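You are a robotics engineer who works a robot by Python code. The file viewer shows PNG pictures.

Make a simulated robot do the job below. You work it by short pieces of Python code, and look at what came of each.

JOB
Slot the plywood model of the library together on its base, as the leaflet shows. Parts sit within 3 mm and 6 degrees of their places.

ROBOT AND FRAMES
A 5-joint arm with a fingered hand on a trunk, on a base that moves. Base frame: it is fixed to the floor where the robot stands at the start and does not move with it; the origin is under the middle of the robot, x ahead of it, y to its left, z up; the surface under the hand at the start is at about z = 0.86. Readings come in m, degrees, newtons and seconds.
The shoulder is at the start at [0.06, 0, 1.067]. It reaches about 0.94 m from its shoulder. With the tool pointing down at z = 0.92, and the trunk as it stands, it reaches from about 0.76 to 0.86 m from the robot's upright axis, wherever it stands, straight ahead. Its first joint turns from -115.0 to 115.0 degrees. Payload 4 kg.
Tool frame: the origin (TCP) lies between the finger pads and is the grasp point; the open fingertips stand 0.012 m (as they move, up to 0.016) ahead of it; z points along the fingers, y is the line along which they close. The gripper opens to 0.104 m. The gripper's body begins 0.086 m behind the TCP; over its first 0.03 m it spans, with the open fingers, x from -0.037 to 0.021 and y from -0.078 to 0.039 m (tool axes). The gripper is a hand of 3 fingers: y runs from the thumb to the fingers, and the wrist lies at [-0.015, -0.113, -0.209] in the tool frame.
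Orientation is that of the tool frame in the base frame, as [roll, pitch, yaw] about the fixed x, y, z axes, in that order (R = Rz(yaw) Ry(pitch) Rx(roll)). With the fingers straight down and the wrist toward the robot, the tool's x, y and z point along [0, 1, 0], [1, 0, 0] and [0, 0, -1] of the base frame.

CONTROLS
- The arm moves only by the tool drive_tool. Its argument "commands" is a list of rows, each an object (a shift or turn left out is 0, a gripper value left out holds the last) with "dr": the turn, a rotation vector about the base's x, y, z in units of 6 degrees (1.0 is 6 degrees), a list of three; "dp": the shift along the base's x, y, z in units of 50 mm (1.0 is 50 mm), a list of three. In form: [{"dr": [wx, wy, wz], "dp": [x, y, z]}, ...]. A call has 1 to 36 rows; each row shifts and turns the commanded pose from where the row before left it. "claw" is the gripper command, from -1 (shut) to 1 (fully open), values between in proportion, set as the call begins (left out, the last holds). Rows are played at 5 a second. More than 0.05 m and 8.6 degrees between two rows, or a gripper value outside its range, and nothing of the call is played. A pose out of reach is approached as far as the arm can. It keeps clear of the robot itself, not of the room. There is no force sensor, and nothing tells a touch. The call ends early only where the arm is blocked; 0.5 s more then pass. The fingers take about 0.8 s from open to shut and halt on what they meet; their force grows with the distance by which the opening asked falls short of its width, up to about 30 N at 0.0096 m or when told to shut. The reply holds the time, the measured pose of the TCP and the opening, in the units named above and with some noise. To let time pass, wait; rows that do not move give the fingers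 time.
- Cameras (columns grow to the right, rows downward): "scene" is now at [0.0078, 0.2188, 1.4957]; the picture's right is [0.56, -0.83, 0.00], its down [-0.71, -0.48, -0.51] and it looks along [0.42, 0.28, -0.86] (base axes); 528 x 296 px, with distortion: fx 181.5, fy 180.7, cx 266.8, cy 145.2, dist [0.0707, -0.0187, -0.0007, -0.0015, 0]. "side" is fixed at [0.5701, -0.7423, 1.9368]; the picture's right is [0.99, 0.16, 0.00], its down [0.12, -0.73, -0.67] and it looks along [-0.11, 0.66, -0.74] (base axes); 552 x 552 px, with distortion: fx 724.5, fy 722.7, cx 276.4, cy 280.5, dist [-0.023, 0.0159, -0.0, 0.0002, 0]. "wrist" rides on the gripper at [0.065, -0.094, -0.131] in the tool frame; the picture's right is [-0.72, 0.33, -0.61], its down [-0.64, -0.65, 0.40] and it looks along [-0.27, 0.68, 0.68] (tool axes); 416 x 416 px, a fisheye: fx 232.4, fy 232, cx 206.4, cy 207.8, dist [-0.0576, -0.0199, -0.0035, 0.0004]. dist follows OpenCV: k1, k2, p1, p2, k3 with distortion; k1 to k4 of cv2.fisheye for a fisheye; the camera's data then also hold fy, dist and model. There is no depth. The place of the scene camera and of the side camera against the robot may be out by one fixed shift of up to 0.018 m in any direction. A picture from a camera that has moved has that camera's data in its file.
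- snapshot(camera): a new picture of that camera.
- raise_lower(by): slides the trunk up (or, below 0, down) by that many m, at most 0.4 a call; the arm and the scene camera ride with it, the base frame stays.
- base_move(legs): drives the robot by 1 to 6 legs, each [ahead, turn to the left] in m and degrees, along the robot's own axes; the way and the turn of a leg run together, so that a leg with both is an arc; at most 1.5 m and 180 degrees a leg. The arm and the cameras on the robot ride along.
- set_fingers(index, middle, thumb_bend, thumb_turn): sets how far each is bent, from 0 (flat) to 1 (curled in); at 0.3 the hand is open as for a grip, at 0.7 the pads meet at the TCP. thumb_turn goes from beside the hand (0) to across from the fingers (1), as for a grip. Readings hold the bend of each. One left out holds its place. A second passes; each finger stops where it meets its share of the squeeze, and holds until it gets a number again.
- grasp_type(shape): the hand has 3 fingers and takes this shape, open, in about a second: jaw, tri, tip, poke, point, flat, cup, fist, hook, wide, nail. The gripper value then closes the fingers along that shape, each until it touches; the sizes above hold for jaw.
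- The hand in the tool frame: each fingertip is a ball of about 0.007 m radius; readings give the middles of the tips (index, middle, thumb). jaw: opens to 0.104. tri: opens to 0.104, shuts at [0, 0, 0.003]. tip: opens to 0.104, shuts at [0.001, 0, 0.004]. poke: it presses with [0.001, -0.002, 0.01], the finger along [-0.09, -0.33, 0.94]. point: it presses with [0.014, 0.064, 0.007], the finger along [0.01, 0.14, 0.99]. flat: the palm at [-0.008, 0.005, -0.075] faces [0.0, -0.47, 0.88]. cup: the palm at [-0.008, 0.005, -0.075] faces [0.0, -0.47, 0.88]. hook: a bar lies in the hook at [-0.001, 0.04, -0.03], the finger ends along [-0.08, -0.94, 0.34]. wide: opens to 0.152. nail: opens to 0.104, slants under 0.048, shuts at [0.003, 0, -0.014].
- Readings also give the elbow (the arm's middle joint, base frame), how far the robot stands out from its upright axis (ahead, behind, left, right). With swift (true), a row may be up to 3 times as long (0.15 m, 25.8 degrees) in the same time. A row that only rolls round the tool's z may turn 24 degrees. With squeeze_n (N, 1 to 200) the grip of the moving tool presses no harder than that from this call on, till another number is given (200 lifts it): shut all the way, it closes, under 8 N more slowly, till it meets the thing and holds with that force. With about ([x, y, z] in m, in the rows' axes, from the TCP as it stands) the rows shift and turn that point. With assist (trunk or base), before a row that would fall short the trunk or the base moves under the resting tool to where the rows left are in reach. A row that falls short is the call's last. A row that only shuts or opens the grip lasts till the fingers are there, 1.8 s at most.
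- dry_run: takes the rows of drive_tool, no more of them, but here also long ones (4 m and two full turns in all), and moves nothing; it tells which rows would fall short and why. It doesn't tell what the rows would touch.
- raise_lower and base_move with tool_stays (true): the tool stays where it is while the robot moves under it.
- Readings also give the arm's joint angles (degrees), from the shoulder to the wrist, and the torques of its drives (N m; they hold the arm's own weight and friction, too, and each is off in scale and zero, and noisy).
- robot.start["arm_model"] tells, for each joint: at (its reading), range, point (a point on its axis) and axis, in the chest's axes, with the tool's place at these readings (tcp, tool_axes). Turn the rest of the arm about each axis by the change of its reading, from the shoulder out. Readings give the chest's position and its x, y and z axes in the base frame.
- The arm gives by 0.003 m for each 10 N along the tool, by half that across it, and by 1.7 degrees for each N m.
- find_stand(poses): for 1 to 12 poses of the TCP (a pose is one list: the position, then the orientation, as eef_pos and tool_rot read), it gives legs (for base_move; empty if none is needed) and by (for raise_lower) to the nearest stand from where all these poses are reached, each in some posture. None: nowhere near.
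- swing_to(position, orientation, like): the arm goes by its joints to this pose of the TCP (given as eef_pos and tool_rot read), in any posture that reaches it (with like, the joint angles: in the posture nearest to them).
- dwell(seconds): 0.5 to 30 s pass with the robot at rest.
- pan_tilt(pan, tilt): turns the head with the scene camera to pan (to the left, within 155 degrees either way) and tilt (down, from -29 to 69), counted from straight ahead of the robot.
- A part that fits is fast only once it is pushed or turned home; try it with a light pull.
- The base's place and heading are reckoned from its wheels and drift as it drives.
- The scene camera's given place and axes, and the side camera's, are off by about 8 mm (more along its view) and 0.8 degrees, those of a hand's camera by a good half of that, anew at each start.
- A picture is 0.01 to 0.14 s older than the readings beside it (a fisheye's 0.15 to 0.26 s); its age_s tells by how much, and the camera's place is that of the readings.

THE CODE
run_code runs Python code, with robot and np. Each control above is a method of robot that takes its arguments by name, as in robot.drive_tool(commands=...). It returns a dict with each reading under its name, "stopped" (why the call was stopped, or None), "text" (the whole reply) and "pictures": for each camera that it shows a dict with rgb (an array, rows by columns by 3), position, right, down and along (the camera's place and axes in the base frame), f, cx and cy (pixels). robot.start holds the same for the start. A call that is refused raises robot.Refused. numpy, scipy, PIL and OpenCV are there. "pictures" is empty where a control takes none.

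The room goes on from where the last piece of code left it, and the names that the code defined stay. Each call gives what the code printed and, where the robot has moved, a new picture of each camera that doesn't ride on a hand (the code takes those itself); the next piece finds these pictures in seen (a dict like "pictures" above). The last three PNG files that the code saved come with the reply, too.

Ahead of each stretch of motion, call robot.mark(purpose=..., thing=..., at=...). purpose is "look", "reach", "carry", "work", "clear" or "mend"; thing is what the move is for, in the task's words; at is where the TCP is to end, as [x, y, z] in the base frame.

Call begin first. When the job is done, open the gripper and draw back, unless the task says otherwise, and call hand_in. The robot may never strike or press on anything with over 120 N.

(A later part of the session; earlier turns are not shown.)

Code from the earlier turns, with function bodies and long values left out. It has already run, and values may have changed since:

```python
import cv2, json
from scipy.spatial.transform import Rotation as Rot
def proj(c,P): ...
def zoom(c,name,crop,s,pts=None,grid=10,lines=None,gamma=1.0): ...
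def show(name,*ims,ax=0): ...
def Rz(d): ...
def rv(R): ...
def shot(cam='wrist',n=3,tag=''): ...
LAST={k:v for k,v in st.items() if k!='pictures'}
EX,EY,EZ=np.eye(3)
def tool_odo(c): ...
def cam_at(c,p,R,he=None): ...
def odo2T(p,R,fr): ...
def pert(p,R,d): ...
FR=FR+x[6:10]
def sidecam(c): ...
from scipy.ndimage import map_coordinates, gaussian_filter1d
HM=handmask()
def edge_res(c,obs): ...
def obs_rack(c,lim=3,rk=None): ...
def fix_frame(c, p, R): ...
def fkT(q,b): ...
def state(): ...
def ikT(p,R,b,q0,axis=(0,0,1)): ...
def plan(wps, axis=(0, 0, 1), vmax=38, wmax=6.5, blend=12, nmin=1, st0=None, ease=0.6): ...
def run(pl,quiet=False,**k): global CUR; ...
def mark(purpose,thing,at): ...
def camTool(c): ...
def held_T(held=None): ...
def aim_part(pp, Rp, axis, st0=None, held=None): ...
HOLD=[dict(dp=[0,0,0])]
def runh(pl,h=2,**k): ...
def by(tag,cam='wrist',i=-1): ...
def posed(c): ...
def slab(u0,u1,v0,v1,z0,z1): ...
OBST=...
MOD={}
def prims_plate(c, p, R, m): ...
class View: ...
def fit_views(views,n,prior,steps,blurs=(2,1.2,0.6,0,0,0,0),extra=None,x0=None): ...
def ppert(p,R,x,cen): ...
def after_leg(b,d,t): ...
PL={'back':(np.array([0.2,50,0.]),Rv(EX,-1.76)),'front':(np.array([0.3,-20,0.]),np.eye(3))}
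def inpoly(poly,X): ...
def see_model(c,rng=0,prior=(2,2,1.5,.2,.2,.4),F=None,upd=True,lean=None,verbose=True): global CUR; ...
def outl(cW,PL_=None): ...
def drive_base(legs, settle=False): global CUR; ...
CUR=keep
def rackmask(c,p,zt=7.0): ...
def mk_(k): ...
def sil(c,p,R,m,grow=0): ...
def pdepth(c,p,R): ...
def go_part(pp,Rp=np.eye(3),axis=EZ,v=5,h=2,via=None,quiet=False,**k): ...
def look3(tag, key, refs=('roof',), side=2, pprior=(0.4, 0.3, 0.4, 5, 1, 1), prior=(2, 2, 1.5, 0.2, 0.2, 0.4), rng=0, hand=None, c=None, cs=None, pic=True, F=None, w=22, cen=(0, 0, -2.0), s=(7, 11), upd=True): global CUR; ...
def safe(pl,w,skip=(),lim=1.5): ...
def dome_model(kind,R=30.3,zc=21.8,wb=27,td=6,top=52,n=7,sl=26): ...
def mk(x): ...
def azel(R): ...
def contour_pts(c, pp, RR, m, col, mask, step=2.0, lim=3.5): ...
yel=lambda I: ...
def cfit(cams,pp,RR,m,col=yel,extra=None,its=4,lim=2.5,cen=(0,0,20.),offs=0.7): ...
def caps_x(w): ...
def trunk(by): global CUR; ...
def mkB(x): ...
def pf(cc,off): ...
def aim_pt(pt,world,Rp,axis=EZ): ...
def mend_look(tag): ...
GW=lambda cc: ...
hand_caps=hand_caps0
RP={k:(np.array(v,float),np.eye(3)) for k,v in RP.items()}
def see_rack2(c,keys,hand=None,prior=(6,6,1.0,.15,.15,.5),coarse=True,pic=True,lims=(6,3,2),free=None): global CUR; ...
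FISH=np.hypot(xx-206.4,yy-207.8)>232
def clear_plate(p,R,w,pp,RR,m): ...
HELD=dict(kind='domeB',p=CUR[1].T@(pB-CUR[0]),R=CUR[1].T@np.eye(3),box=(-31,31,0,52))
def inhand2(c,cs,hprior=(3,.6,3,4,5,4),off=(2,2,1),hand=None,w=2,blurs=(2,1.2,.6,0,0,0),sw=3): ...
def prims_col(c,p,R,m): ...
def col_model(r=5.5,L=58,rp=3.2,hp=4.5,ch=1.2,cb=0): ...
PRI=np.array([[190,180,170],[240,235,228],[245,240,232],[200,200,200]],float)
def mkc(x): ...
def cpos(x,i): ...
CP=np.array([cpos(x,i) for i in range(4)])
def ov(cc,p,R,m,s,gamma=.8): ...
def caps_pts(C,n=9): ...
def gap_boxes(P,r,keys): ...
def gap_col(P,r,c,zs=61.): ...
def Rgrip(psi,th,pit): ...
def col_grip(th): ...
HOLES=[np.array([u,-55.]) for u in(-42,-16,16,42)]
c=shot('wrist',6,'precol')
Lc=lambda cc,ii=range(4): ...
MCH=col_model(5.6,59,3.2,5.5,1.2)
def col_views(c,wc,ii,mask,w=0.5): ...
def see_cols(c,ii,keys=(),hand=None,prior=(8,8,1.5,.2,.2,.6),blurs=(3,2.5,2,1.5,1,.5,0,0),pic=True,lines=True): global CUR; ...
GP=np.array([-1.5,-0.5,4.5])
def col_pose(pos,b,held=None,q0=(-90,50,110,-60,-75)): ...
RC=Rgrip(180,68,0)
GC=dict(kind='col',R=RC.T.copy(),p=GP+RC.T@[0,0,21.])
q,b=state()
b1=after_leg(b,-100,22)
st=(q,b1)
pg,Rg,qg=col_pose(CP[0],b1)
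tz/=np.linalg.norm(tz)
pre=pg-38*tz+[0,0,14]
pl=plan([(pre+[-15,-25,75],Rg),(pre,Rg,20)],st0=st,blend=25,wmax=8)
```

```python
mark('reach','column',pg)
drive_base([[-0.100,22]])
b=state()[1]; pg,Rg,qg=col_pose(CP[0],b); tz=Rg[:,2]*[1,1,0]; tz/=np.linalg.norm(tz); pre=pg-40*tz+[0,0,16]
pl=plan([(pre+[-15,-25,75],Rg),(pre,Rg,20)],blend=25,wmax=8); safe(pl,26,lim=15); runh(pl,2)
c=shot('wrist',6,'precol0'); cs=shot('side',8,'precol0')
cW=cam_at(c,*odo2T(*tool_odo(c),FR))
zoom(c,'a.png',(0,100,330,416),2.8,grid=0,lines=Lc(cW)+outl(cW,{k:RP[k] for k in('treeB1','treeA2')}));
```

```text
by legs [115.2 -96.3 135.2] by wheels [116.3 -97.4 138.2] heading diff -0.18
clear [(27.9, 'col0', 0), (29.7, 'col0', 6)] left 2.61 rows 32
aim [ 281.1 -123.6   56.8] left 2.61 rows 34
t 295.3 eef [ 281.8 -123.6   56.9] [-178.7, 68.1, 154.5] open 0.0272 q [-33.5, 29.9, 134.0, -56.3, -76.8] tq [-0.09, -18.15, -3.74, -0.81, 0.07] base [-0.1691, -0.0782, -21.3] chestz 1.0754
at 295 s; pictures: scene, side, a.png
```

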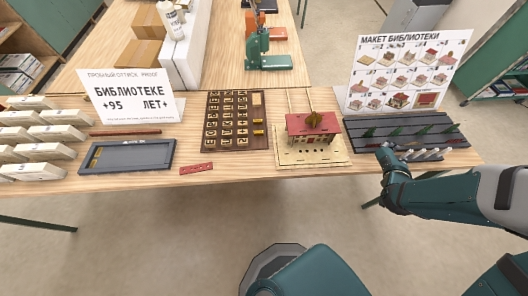

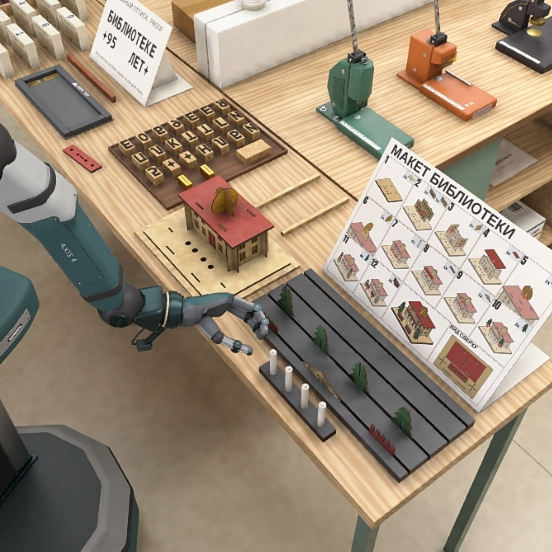

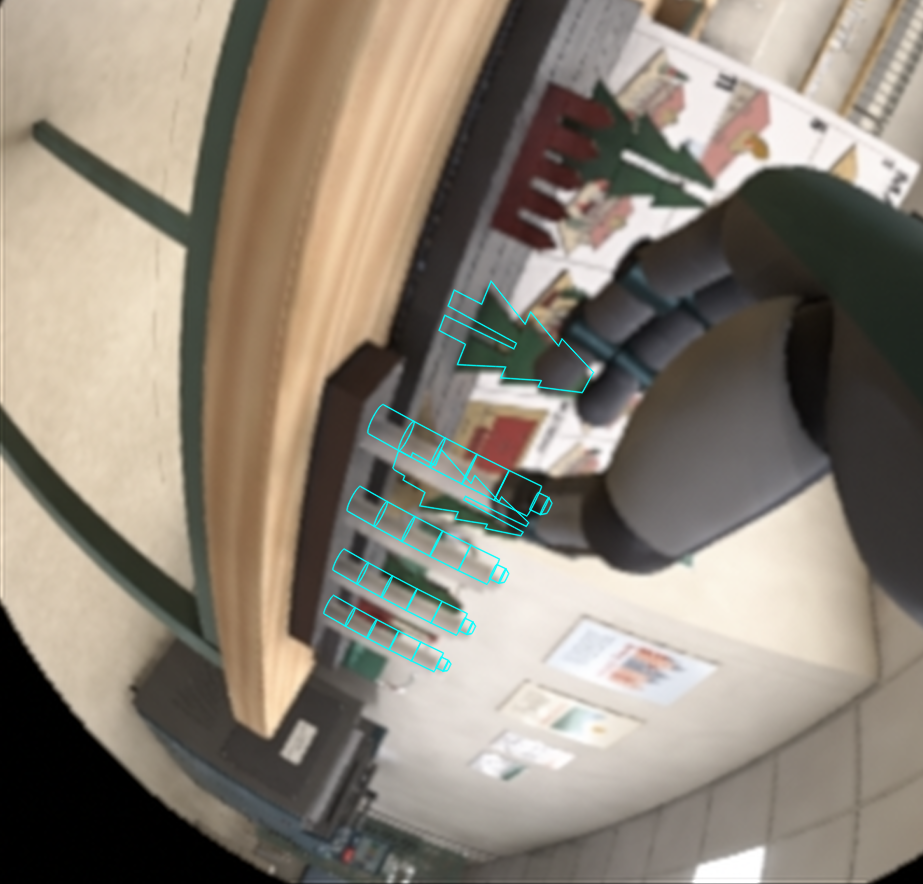

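```python
def coarse_uv(c,score_pts,rng=12):
    po,Ro=odo2T(*tool_odo(c),FR); cW=cam_at(c,po,Ro); d=np.array([(a,b,0) for a in np.arange(-rng,rng+.1,1) for b in np.arange(-rng,rng+.1,1)],float); S=0
    for img,P,w in score_pts:
        uv=proj(cW,P[None]-d[:,None]); S=S+w*map_coordinates(img,[uv[...,1],uv[...,0]],order=1).mean(1)
    k=np.argmax(S); print('coarse',d[k]); fix_frame(c,po+d[k],Ro); return d[k]
def plate_pts(pp,RR,m,step=2.5,zmin=-99):
    Q=np.array(m['poly']); G_=np.array([(x,z) for x in np.arange(Q[:,0].min(),Q[:,0].max(),step) for z in np.arange(Q[:,1].min(),Q[:,1].max(),step)]); G_=G_[inpoly(m['poly'],G_)]
    P=pp+np.c_[G_[:,0],np.zeros(len(G_)),G_[:,1]]@RR.T; return P[P[:,2]>zmin]
def rack_coarse(c,trees,cols,rng=12):
    I=cv2.GaussianBlur(c['rgb'].astype(np.float32),(0,0),.7); grn=np.clip((I[...,1]-I[...,0])/(I.sum(-1)+20)*25,0,1); br=I.mean(-1); br=np.clip(br/120,0,1)*np.clip(1-abs(I[...,0]/(I[...,2]+1)-1.17)*4,0,1)
    L=[(grn,plate_pts(*RP[k],mk_(k),zmin=8),1) for k in trees]+[(br,np.array([CP[i]+[a,b,-z] for a,b in((3,-3),(-3,3),(0,0)) for z in range(5,56,3)]),.5) for i in cols]
    return coarse_uv(c,L,rng)
rack_coarse(c,['treeA1','treeB1'],[0,1,2,3])
cW=see_cols(c,[0,1,2,3],keys=['treeB1','treeA1'],prior=(3,3,1.5,.2,.2,.5),blurs=(1.2,.8,.5,0,0),lines=False)
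```

```text
coarse [-3.  3.  0.]
tool [ 278.28 -119.36   57.58] corr [-0.06  1.87  0.57] [ 0.21 -0.14 -0.72] sd [0.14 0.13 0.15] [1.13, 1.11, 1.52, 1.41, 1.07, 1.13]
at 295 s; pictures: a.png
```

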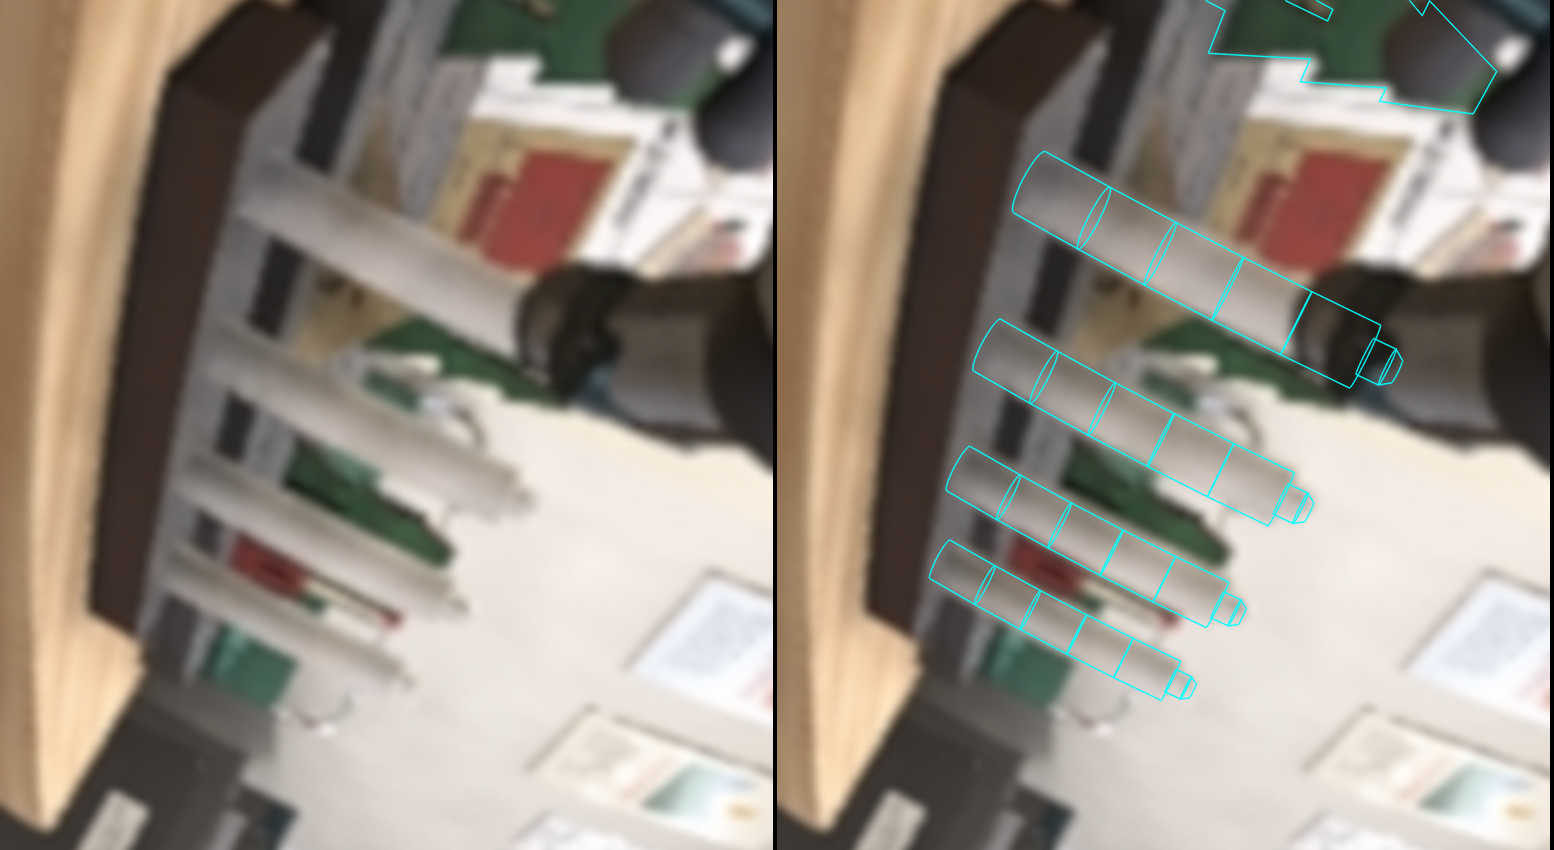

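```python
def reach_col(i,tag):
    b=state()[1]; pg,Rg,qg=col_pose(CP[i],b); tz=Rg[:,2]*[1,1,0]; tz/=np.linalg.norm(tz)
    pl=plan([(pg-16*tz+[0,0,3],Rg,16),(pg,Rg,9)],blend=8); safe(pl,26,skip=('col%d'%i,)); runh(pl,2)
    c=shot('wrist',6,tag); cs=shot('side',8,tag)
    cW=see_cols(c,list(range(i,4)),keys=['treeB1','treeA1'] if i<2 else ['treeB1','treeA2'],prior=(1,1,1,.2,.2,.2),blurs=(1,.7,.5,0,0),lines=False,pic=False)
    print('column axis in the tool',np.round(CUR[1].T@(CP[i]-[0,0,21]-CUR[0]),2),'wanted',GP)
    tp=np.array(LAST['fingertips'])*1000; T3=CUR[0]+(tp+[0,0,3])@CUR[1].T; cS=sidecam(cs); u=proj(cS,CP[i]).astype(int)
    show('a.png',zoom(c,None,(120,200,240,320),7,grid=0,lines=Lc(cW,[i]),pts=proj(cW,T3),gamma=.7),zoom(cs,None,(u[0]-35,u[1]-30,u[0]+25,u[1]+40),12,grid=0,lines=Lc(cS,[i]),pts=proj(cS,T3)),ax=1)
reach_col(0,'pregripcol0')
```

```text
clear [(21.5, 'fence1', 5), (22.0, 'fence1', 5)] left 0.00 rows 5
aim [ 319.1 -111.1   40.8] left 0.00 rows 7
t 296.8 eef [ 319.7 -109.7   40.9] [-179.7, 67.6, 150.2] open 0.0272 q [-30.3, 35.0, 127.6, -54.8, -76.0] tq [-0.7, -20.33, -4.43, -0.93, 0.07] base [-0.1691, -0.0782, -21.3] chestz 1.0754
tool [ 319.43 -111.09   41.44] corr [-0.19 -1.21  0.81] [ 0.01 -0.19  0.02] sd [0.12 0.13 0.1 ] [1.03, 1.11, 1.66, 1.41, 1.13, 1.09]
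column axis in the tool [-0.84 -0.45  4.47] wanted [-1.5 -0.5  4.5]
at 297 s; pictures: scene, side, a.png
```

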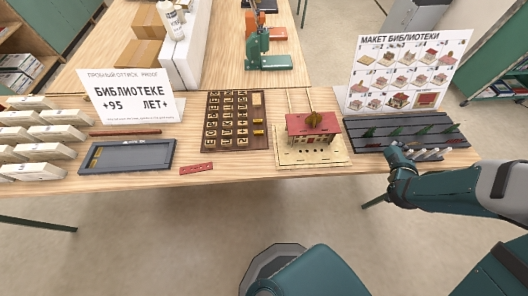

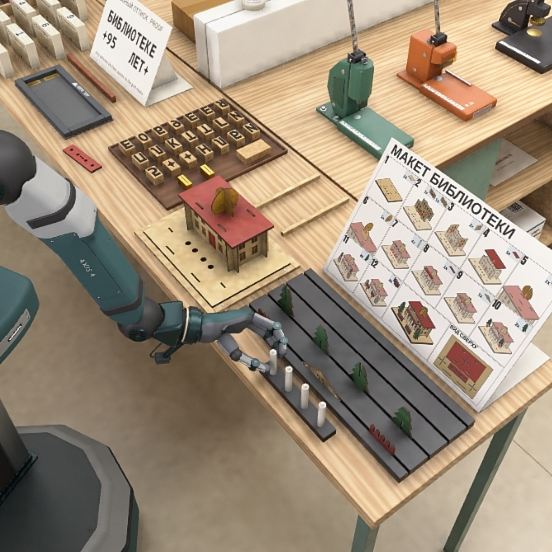

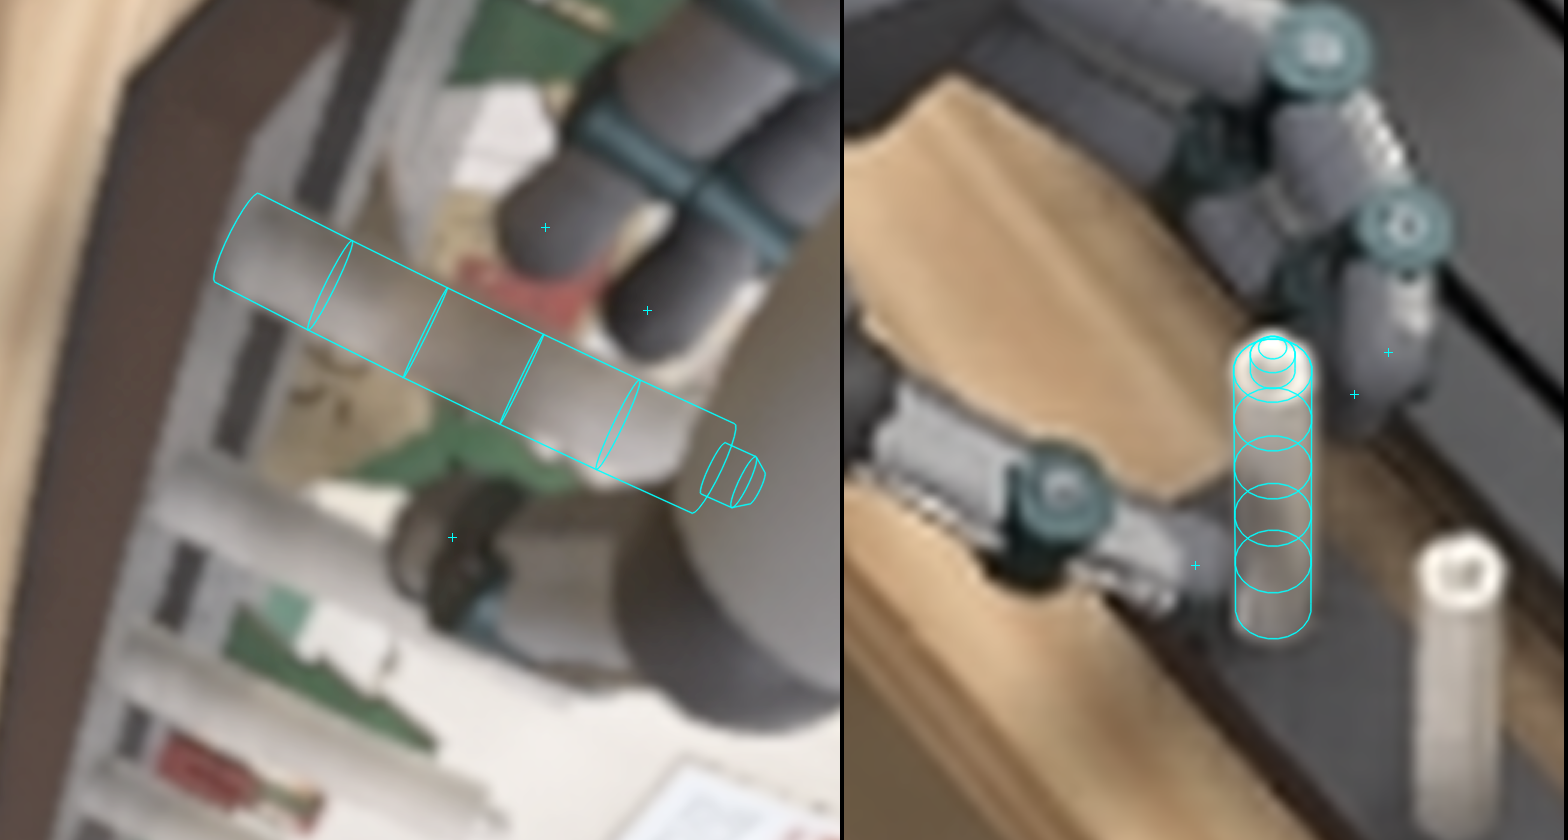

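```python
GP=np.array([-1.5,-0.5,5.5]); GC=dict(kind='col',R=RC.T.copy(),p=GP+RC.T@[0,0,21.])
def grip_col(i,tag):
    global HELD,CUR
    pg,Rg,qg=col_pose(CP[i],state()[1]); d=pg-CUR[0]; d[2]=0
    pl=plan([(CUR[0]+d,None,5)],ease=0); pl['rows']=pl['rows']+HOLD*4; run(pl,quiet=True,claw=-1,squeeze_n=12); print('grip',LAST['opening'],LAST['fingertips'])
    HELD=dict(kind='col',p=CUR[1].T@(CP[i]-CUR[0]),R=CUR[1].T@Rz(np.degrees(np.arctan2(CUR[1][1,1],CUR[1][0,1]))-180),box=(-6,6,-70,6)); OBST.pop('col%d'%i)
    mark('carry','column',np.r_[HOLES[3-i],40])
    runh(plan([(CUR[0]+[0,0,12],None,6),(CUR[0]+[0,0,30],None,12)],ease=0.3),2); print(LAST['opening'],LAST['fingertips'])
    c=shot('wrist',6,tag); cs=shot('side',8,tag); c['pose']=tuple(CUR); return c,cs
c,cs=grip_col(0,'liftcol0'); cW=posed(c); cS=sidecam(cs); pT,RTt=held_T(); u=proj(cS,pT).astype(int)
Lh=lambda cc:[np.vstack([u,u[:1]]) for l,u in prims_col(cc,*held_T(),MOD['col'])]
show('a.png',zoom(c,None,(110,190,230,310),7,grid=0,lines=Lh(cW),gamma=.7),zoom(cs,None,(u[0]-35,u[1]-25,u[0]+25,u[1]+45),12,grid=0,lines=Lh(cS)),ax=1)
show('b.png',zoom(c,None,(110,190,230,310),7,grid=0,gamma=.7),zoom(cs,None,(u[0]-35,u[1]-25,u[0]+25,u[1]+45),12,grid=0),ax=1)
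```

```text
grip 0.0041 [[0.0061, 0.0086, 0.0051], [-0.0106, 0.0071, 0.0036], [-0.0005, -0.0138, 0.0033]]
aim [ 318.3 -111.4   71.4] left 0.00 rows 7
t 299.9 eef [ 319.  -111.5   70.4] [179.8, 67.6, 149.9] open 0.004 q [-30.4, 29.9, 128.6, -50.8, -76.0] tq [-0.71, -18.37, -5.29, -0.85, 0.11] base [-0.1691, -0.0782, -21.3] chestz 1.0754
0.004 [[0.0061, 0.0086, 0.0051], [-0.0099, 0.0064, 0.0035], [-0.0001, -0.0133, 0.0026]]
at 300 s; pictures: scene, side, a.png, b.png
```

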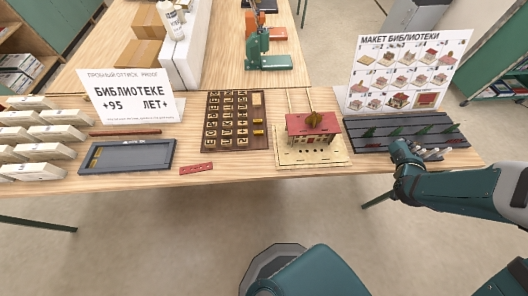

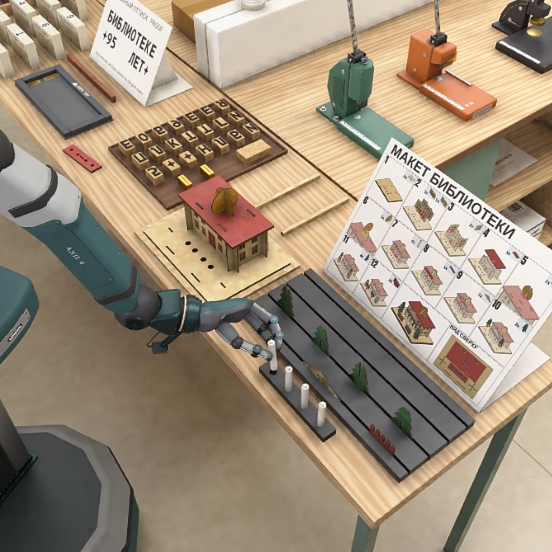

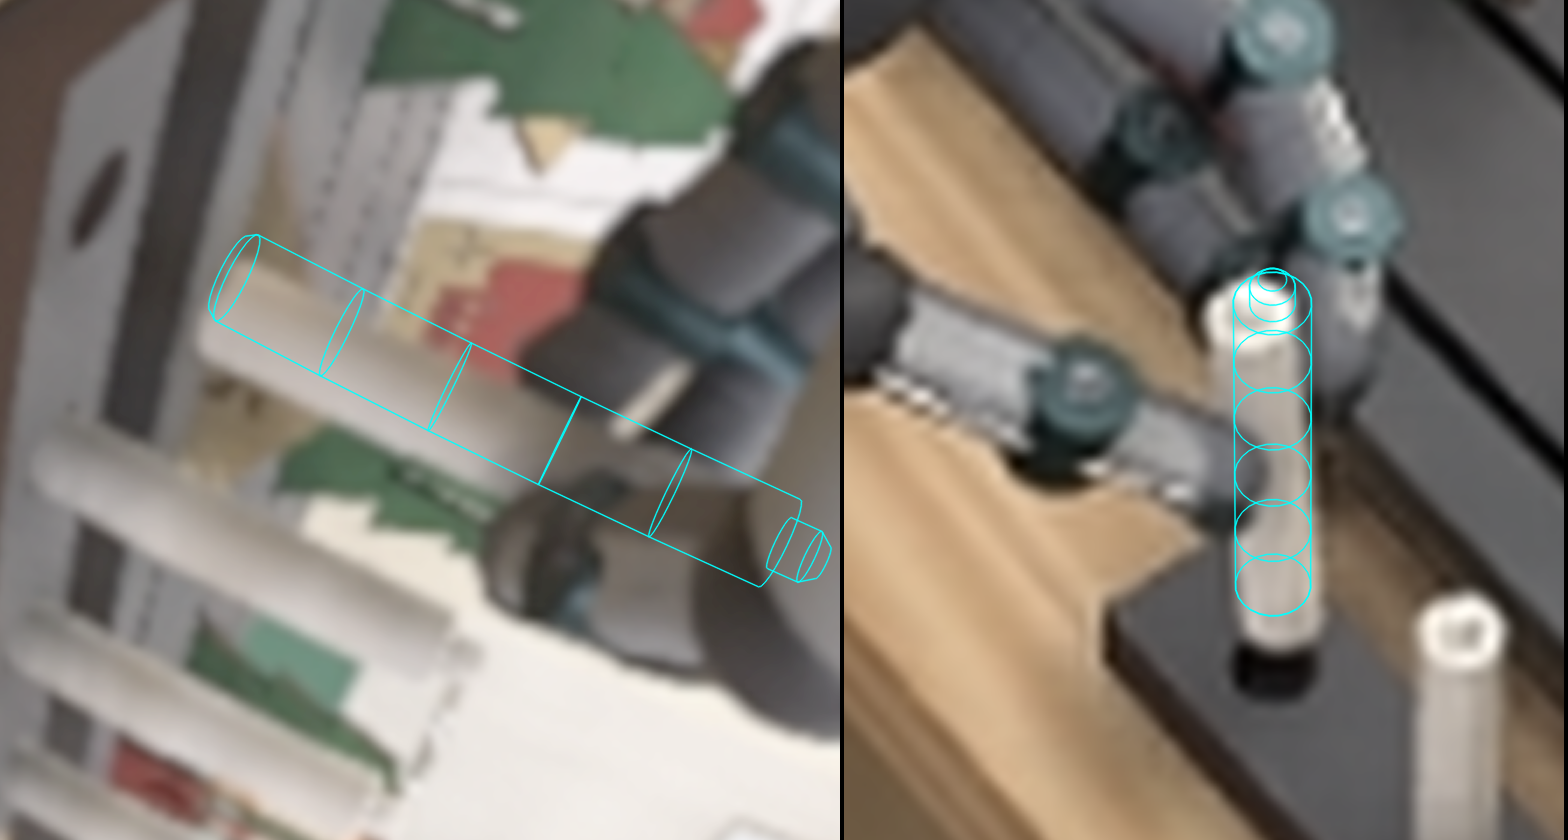

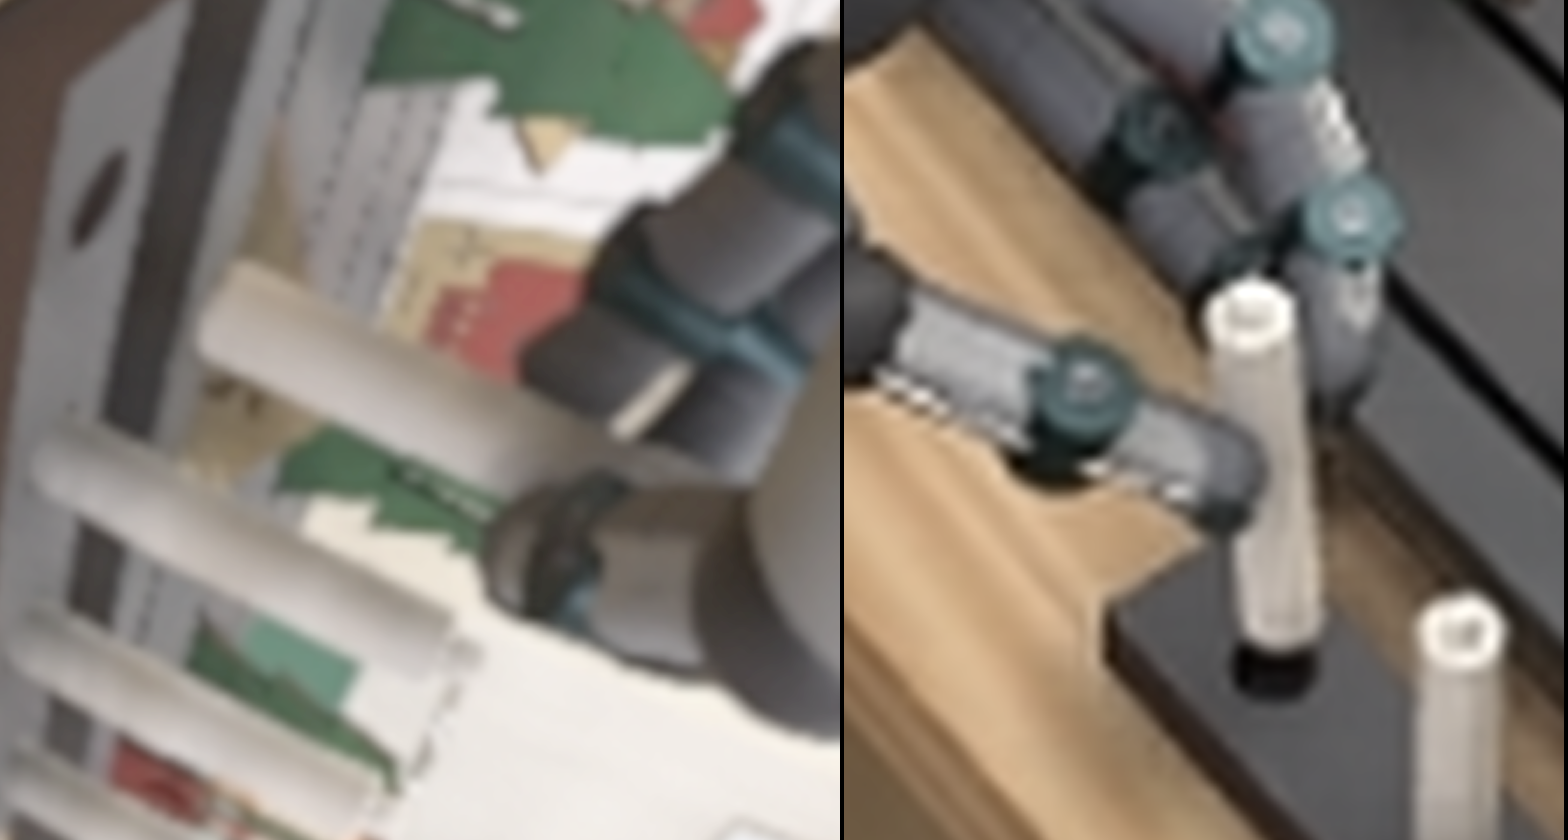

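```python
HMC=np.zeros((416,416),np.uint8)
cv2.fillPoly(HMC,[np.array([(183,240),(186,247),(200,255),(191,256),(181,263),(177,270),(181,280),(195,284),(215,291),(225,298),(300,290),(416,416),(416,150),(260,150),(215,200),(195,222),(192,234)],np.int32)],1); HMC=(HMC>0)
def col_cams(c,cs,w=8):
    cW=posed(c); cW['mask']=HMC; cW['up']=EZ; cS=sidecam(cs); cS['up']=EZ; p,R=c['pose']; m=np.zeros((552,552),np.uint8)
    # in the side picture only the parts of the hand that stand before the column count
    for i,(a,b,r) in enumerate(hand_caps(w)):
        if i in(0,1,2) or i>8:
            A=p+R@(np.array(a,float)+[0,-2,1.5]);B=p+R@np.array(b,float); rr=(r+1)*cS['f']/np.linalg.norm(A-cS['position']); cv2.line(m,tuple(np.round(proj(cS,A)*8).astype(int).tolist()),tuple(np.round(proj(cS,B)*8).astype(int).tolist()),1,int(2*rr+1),cv2.LINE_8,3)
    cS['mask']=m>0; return cW,cS
cW,cS=col_cams(c,cs); pT,RTt=held_T(); cen=np.array([0,0,-21.])
def mkc(x): return col_model(5.5+x[7],69+x[6],3.2,5.5,1.2,0.7+x[8])
vs=[View(cW,lambda c,x:prims_col(c,*ppert(pT,RTt,x,cen),mkc(x)),cW['mask'],1),View(cS,lambda c,x:prims_col(c,*ppert(pT+x[9:12],RTt,x,cen),mkc(x)),cS['mask'],2)]
for v in vs: v.pri=PRI
x,sd,dx=fit_views(vs,12,[3,3,.3,8,8,.01,4,.2,.3,.5,.5,.3],[.2,.2,.3,.4,.4,.4,.3,.1,.2,.2,.2,.2],blurs=(3,2.5,2,1.5,1,.5,0,0,0)); print(np.round(x,2),np.round(sd,2)); pp,RR=ppert(pT,RTt,x,cen)
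show('a.png',ov(cW,pp,RR,mkc(x),800),ov(cS,pp+x[9:12],RR,mkc(x),800),ax=1)
print('axis point in tool',CUR[1].T@(pp+RR@cen-CUR[0]),'axis',RR[:,2])
```

```text
[ 2.72  0.35  0.09  4.12  0.5  -0.    0.27  0.46 -0.2   0.15 -0.57 -0.08] [0.19 0.27 0.24 0.14 0.18 0.01 0.33 0.05 0.23 0.3  0.26 0.26]
axis point in tool [-1.50709365 -3.21609964  5.87721571] axis [-0.06620344 -0.02904009  0.99738347]
at 300 s; pictures: a.png
```

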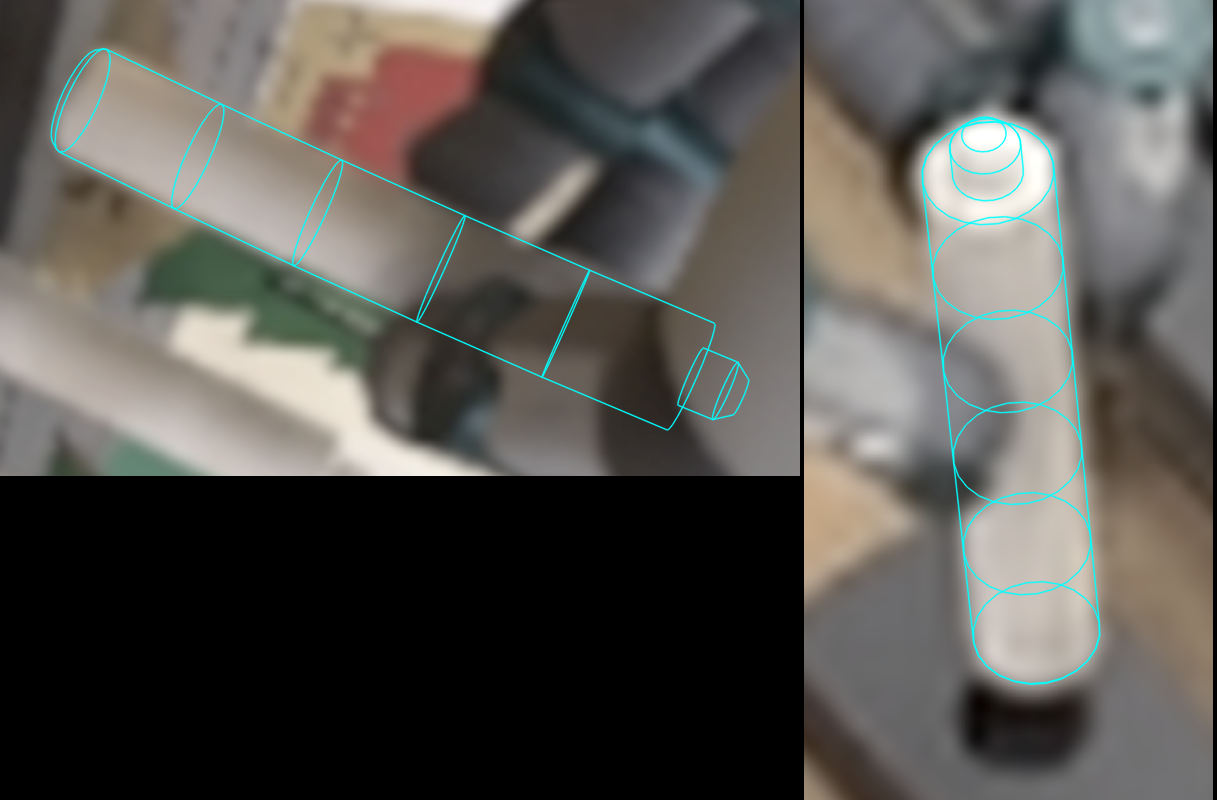

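```python
MOD['col']=col_model(5.9,69.3,3.2,5.5,1.2,0.5); MCH=col_model(5.9,59,3.2,5.5,1.2); LC=69.3; FOOT=np.array([0,0,-LC])
HELD.update(p=CUR[1].T@(pp-CUR[0]),R=CUR[1].T@RR)
def upright_R():
    # the held column's frame stood upright, with the least turn
    Rn=held_T()[1]; a=np.cross(Rn[:,2],EZ); return Rot.from_rotvec(a).as_matrix()@Rn
def foot_pose(f,st0=None):
    h=dict(HELD); h['p']=HELD['p']+HELD['R']@FOOT; p,R,left=aim_part(np.asarray(f,float),upright_R(),EZ,held=h,st0=st0); return p,R
def foot_now(): p,R=held_T(); return p+R@FOOT
def carry_col(i):
    H=np.r_[HOLES[i],0]; p2,R2=foot_pose(H+[-4,-7,6]); p1,R1=foot_pose(H+[12,-40,17])
    pl=plan([(p1,R1,34),(p2,R2,14)],blend=22); safe(pl,9,lim=4); runh(pl,2); print(LAST['fingertips'])
def look_col(tag,i,rng=0,prior=(2,2,1.5,.2,.2,.4),hprior=(1,1,.5,3,3,.01),blurs=(2,1.2,.6,0,0,0),c=None,cs=None,cut=False,pic=True):
    global CUR
    c=c or shot('wrist',6,tag); cs=cs or shot('side',10,tag); m=MOD['col']; H=np.r_[HOLES[i],0]
    po,Ro=odo2T(*tool_odo(c),FR); cW=cam_at(c,po,Ro); msk=HMC|sil(camTool(c),HELD['p'],HELD['R'],m,4)
    for j in DONE: msk|=sil(cW,DONE[j],np.eye(3),MCH,4)
    c['mask']=msk; see_model(c,rng=rng,prior=prior,lean={k:0.05 for k in PL}); cW,cS=col_cams(c,cs); pT,RTt=held_T(); cen=np.array([0,0,-21.])
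    cW['mask']=cW['mask'].copy()
    for j in DONE: cS['mask']=cS['mask']|sil(cS,DONE[j],np.eye(3),MCH,1); cW['mask']|=sil(cW,DONE[j],np.eye(3),MCH,1)
    def mm(p): return m if not cut else col_model(5.9,min(LC,p[2]),3.2,5.5,1.2)
    def pf(c_,x,off=0):
        p,R=ppert(pT+off,RTt,x,cen); return prims_col(c_,p,R,mm(p))
    vs=[View(cW,pf,cW['mask'],1),View(cS,lambda c_,x:pf(c_,x,x[6:9]),cS['mask'],2)]
    for v in vs: v.pri=PRI
    x,sd,dx=fit_views(vs,9,np.r_[hprior,.3,.3,.3],[.2,.2,.3,.4,.4,.4,.2,.2,.2],blurs=blurs); pp,RR=ppert(pT,RTt,x,cen); HELD.update(p=CUR[1].T@(pp-CUR[0]),R=CUR[1].T@RR)
    print('moved',np.round(x,2),'rms',[round(float(v.rms),2) for v in vs],'| foot off',np.round(pp+RR@FOOT-H,2),'lean',np.round(np.degrees(RR[:2,2]),1))
    if pic:
        ims=[]
        for cc,off,s in((cW,0,7),(cS,x[6:9],11)):
            L=[np.vstack([u,u[:1]]) for l,u in prims_col(cc,pp+off,RR,mm(pp))]; L=[L[0],L[-3],L[-1]]+[proj(cc,pp+off+np.outer(np.linspace(0,1,8),RR@FOOT))]; L.append((proj(cc,H+np.c_[6.1*np.cos(np.linspace(0,6.283,30)),6.1*np.sin(np.linspace(0,6.283,30)),np.zeros(30)]),(255,0,0)))
            uv=np.vstack([l if not isinstance(l,tuple) else l[0] for l in L]); crop=tuple(np.r_[np.floor(uv.min(0))-12,np.ceil(uv.max(0))+12].astype(int))
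            if cc is cW: ims.append(np.vstack([zoom(cc,None,crop,s,grid=0,gamma=.8,lines=l_) for l_ in(None,L)]))
            else: ims+=[zoom(cc,None,crop,s,grid=0,lines=l_) for l_ in(None,L)]
        show('a.png',*ims,ax=1)
    return c,cW
DONE={}
carry_col(3)
c=shot('wrist',6,'hovercol3'); cs=shot('side',10,'hovercol3')
c,cW=look_col('',3,rng=7,prior=(4,4,2,.2,.2,.5),c=c,cs=cs)
zoom(c,'b.png',(30,100,300,370),3,grid=0,lines=outl(cW,{k:PL[k] for k in('front','roof')}),pts=proj(cW,[np.r_[h,0] for h in HOLES]));
```

```text
clear [(7.6, 'roof', 7), (10.9, 'roof', 7)] left -0.00 rows 14
aim [ 31.6 -64.   55.5] left -0.00 rows 16
t 303.4 eef [ 31.1 -64.5  55.3] [-179.2, 63.5, -179.8] open 0.005 q [-60.5, 25.2, 139.9, -54.0, -73.7] tq [0.08, -15.89, -4.31, -0.94, 0.06] base [-0.1691, -0.0782, -21.3] chestz 1.0754
[[0.0073, 0.0071, 0.0035], [-0.0107, 0.0078, 0.0045], [-0.0001, -0.0133, 0.0026]]
seen [ 31.2  -68.78  54.76] corr [-0.21 -4.18 -0.34  0.29  0.05  0.19] sd [0.08 0.18 0.07] ['hiL', 'hoL', 'treeL', 'fenceL', 'hiR', 'treeR', 'fenceR'] {'back': (0, 1.0), 'front': (0, 0.09), 'sideL': (0, 0.11), 'sideR': (0, -0.56)} rms 0.49
moved [-0.58  0.17  0.87  1.15 -3.68  0.   -0.09 -0.08  0.22] rms [0.83, 0.95] | foot off [ -2.02 -12.41   6.17] lean [-3.1  1.4]
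at 303 s; pictures: scene, side, a.png, b.png
```

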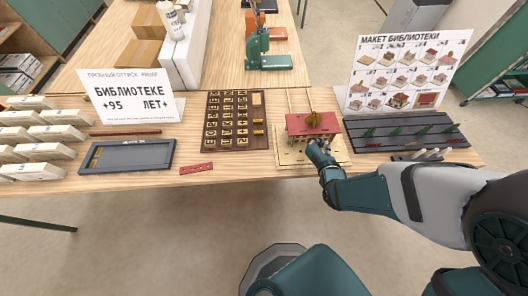

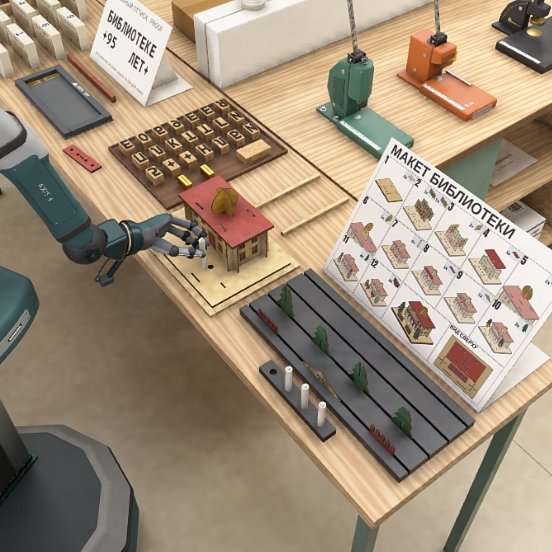

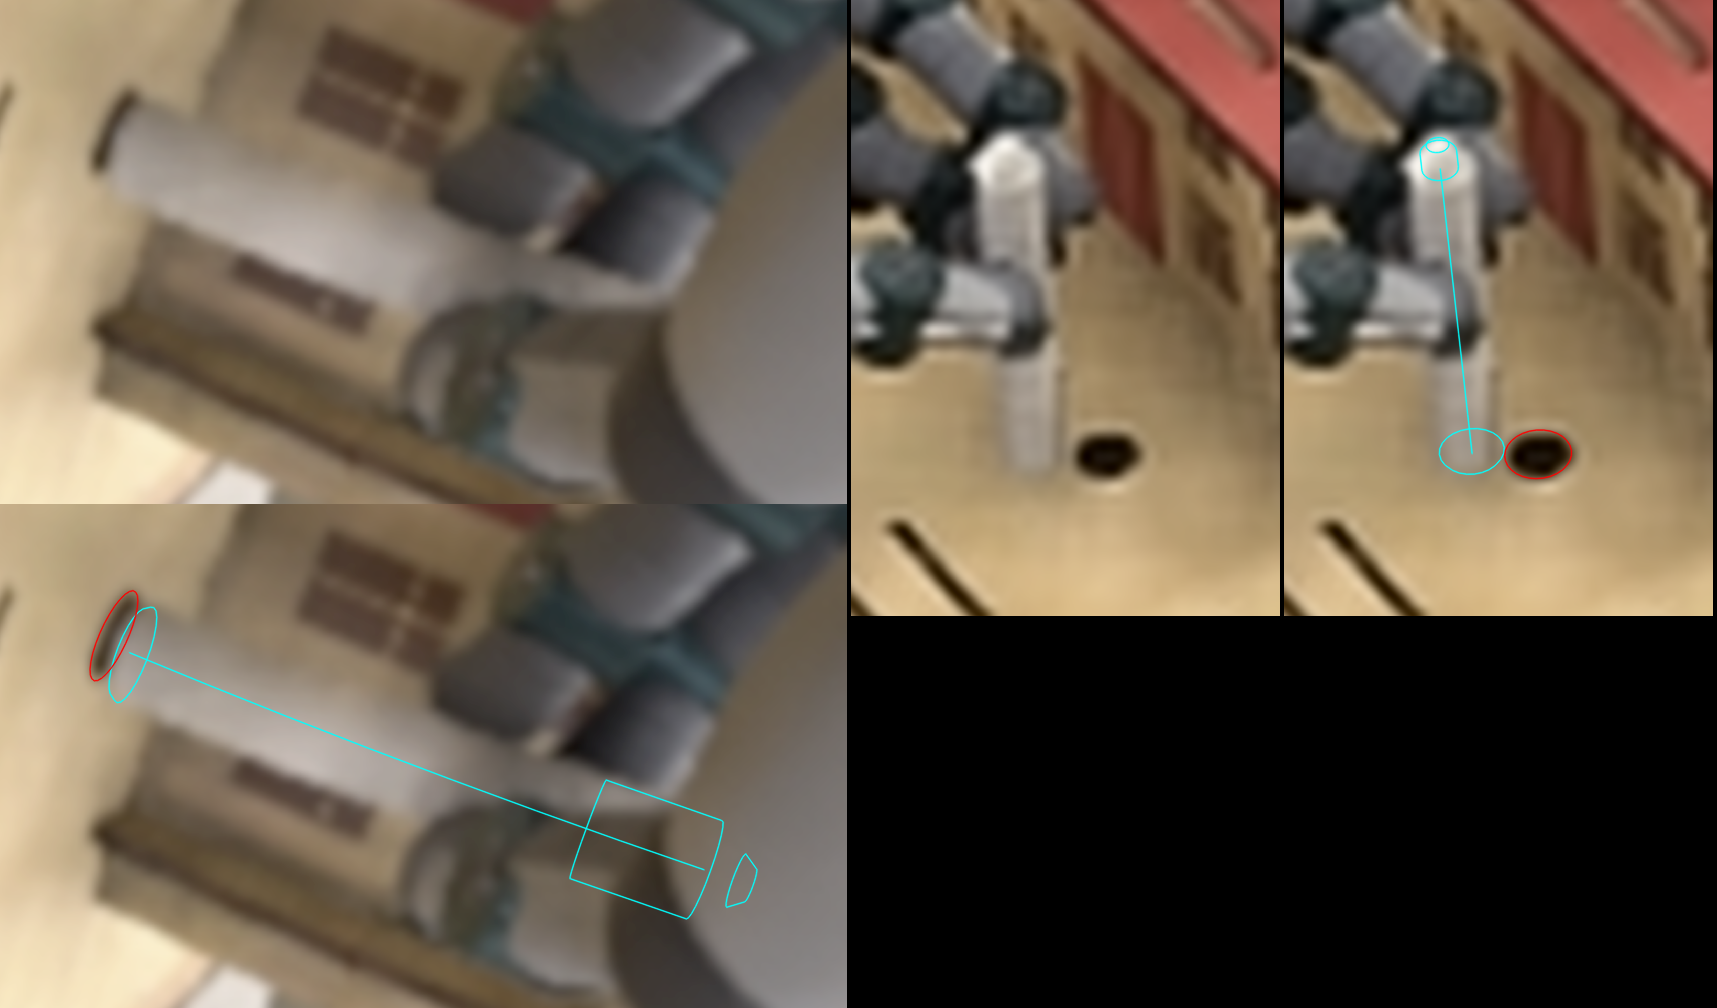

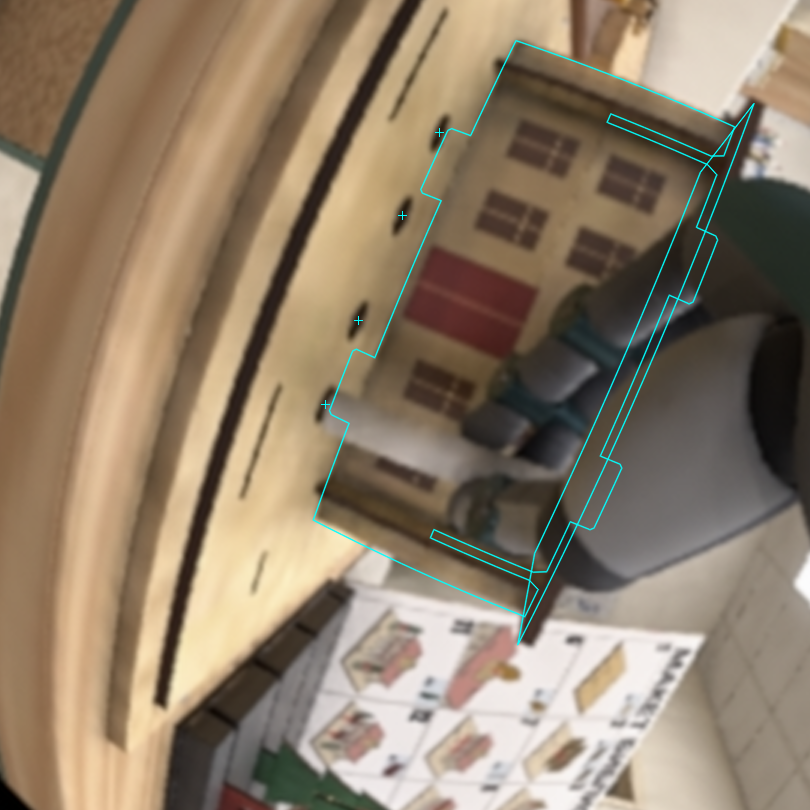

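```python
cS=sidecam(cs); pT,RTt=held_T()
def prof(cc,A,B,half=8):
    a,b=proj(cc,A),proj(cc,B); t=(b-a)/np.linalg.norm(b-a); n=np.array([t[1],-t[0]]); s=np.arange(-half,half+.01,.5); X=a+np.linspace(0,1,25)[:,None,None]*(b-a)+s[None,:,None]*n
    I=np.stack([map_coordinates(cc['rgb'][...,k].astype(float),[X[...,1],X[...,0]],order=3).mean(0) for k in range(3)],-1); return s,I,n
s,I,n=prof(cS,pT+RTt@[0,0,-46],pT+RTt@[0,0,-66]); print(n)
s,I0,n=prof(sidecam(by('precol0','side')),pT+RTt@[0,0,-46],pT+RTt@[0,0,-66])
for k in range(len(s)): print('%5.1f  Y %5.1f  R-B %5.1f | before Y %5.1f R-B %5.1f'%(s[k],I[k]@[.3,.59,.11],I[k,0]-I[k,2],I0[k]@[.3,.59,.11],I0[k,0]-I0[k,2]))
s,I,n=prof(cS,np.array([-60,-95,0.]),np.array([-36,-95,0.])-[0,0,0],4) 
s,I,n=prof(cS,np.array([38,-95,0.]),np.array([58,-95,0.]),4); print(n)
for k in range(len(s)): print('%5.1f  Y %5.1f  R-B %5.1f'%(s[k],I[k]@[.3,.59,.11],I[k,0]-I[k,2]))
```

```text
[ 0.99377144 -0.11143753]
 -8.0  Y 149.4  R-B  63.1 | before Y 194.3 R-B  74.4
 -7.5  Y 149.2  R-B  63.0 | before Y 193.9 R-B  74.5
 -7.0  Y 148.7  R-B  62.5 | before Y 193.2 R-B  74.6
 -6.5  Y 146.4  R-B  61.8 | before Y 191.9 R-B  74.8
 -6.0  Y 143.1  R-B  60.9 | before Y 189.9 R-B  74.7
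 -5.5  Y 141.0  R-B  59.6 | before Y 188.1 R-B  74.4
 -5.0  Y 139.9  R-B  57.0 | before Y 188.2 R-B  73.8
 -4.5  Y 138.4  R-B  52.8 | before Y 188.3 R-B  72.8
 -4.0  Y 136.2  R-B  47.1 | before Y 183.5 R-B  70.8
 -3.5  Y 134.7  R-B  40.5 | before Y 171.5 R-B  67.9
 -3.0  Y 135.7  R-B  34.0 | before Y 154.2 R-B  63.8
 -2.5  Y 139.7  R-B  28.4 | before Y 135.9 R-B  59.2
 -2.0  Y 145.7  R-B  24.5 | before Y 122.1 R-B  55.3
 -1.5  Y 151.0  R-B  22.2 | before Y 114.9 R-B  52.6
 -1.0  Y 153.4  R-B  21.2 | before Y 112.8 R-B  50.6
 -0.5  Y 153.7  R-B  21.2 | before Y 113.4 R-B  49.4
  0.0  Y 154.2  R-B  21.8 | before Y 114.9 R-B  49.4
  0.5  Y 157.0  R-B  23.4 | before Y 116.4 R-B  50.4
  1.0  Y 160.6  R-B  26.0 | before Y 117.1 R-B  51.7
  1.5  Y 156.5  R-B  29.9 | before Y 120.1 R-B  53.5
  2.0  Y 143.3  R-B  35.2 | before Y 131.8 R-B  56.2
  2.5  Y 134.8  R-B  41.3 | before Y 149.4 R-B  59.2
  3.0  Y 138.5  R-B  47.3 | before Y 162.2 R-B  61.6
  3.5  Y 144.2  R-B  52.4 | before Y 166.5 R-B  62.9
  4.0  Y 144.3  R-B  56.3 | before Y 165.3 R-B  63.5
  4.5  Y 142.7  R-B  58.6 | before Y 161.8 R-B  63.8
  5.0  Y 142.6  R-B  59.7 | before Y 158.8 R-B  63.7
  5.5  Y 143.0  R-B  60.0 | before Y 156.8 R-B  63.4
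  6.0  Y 142.3  R-B  60.2 | before Y 154.6 R-B  62.9
  6.5  Y 140.3  R-B  60.2 | before Y 151.9 R-B  62.4
  7.0  Y 138.1  R-B  60.1 | before Y 149.7 R-B  62.1
  7.5  Y 137.2  R-B  60.1 | before Y 148.6 R-B  62.1
  8.0  Y 136.9  R-B  60.1 | before Y 147.8 R-B  62.0
[ 0.73342126 -0.67977441]
 -4.0  Y 191.7  R-B  75.0
 -3.5  Y 191.7  R-B  75.0
 -3.0  Y 192.2  R-B  74.1
 -2.5  Y 195.0  R-B  72.1
 -2.0  Y 202.3  R-B  68.5
 -1.5  Y 192.3  R-B  63.1
 -1.0  Y 137.3  R-B  56.7
 -0.5  Y  63.9  R-B  51.1
  0.0  Y  36.9  R-B  49.1
  0.5  Y  80.6  R-B  51.9
  1.0  Y 148.1  R-B  57.3
  1.5  Y 183.3  R-B  63.2
  2.0  Y 183.1  R-B  68.5
  2.5  Y 176.5  R-B  72.2
  3.0  Y 174.9  R-B  73.8
  3.5  Y 174.2  R-B  74.5
  4.0  Y 173.3  R-B  75.0
at 303 s; pictures: none, as the robot has not moved
```

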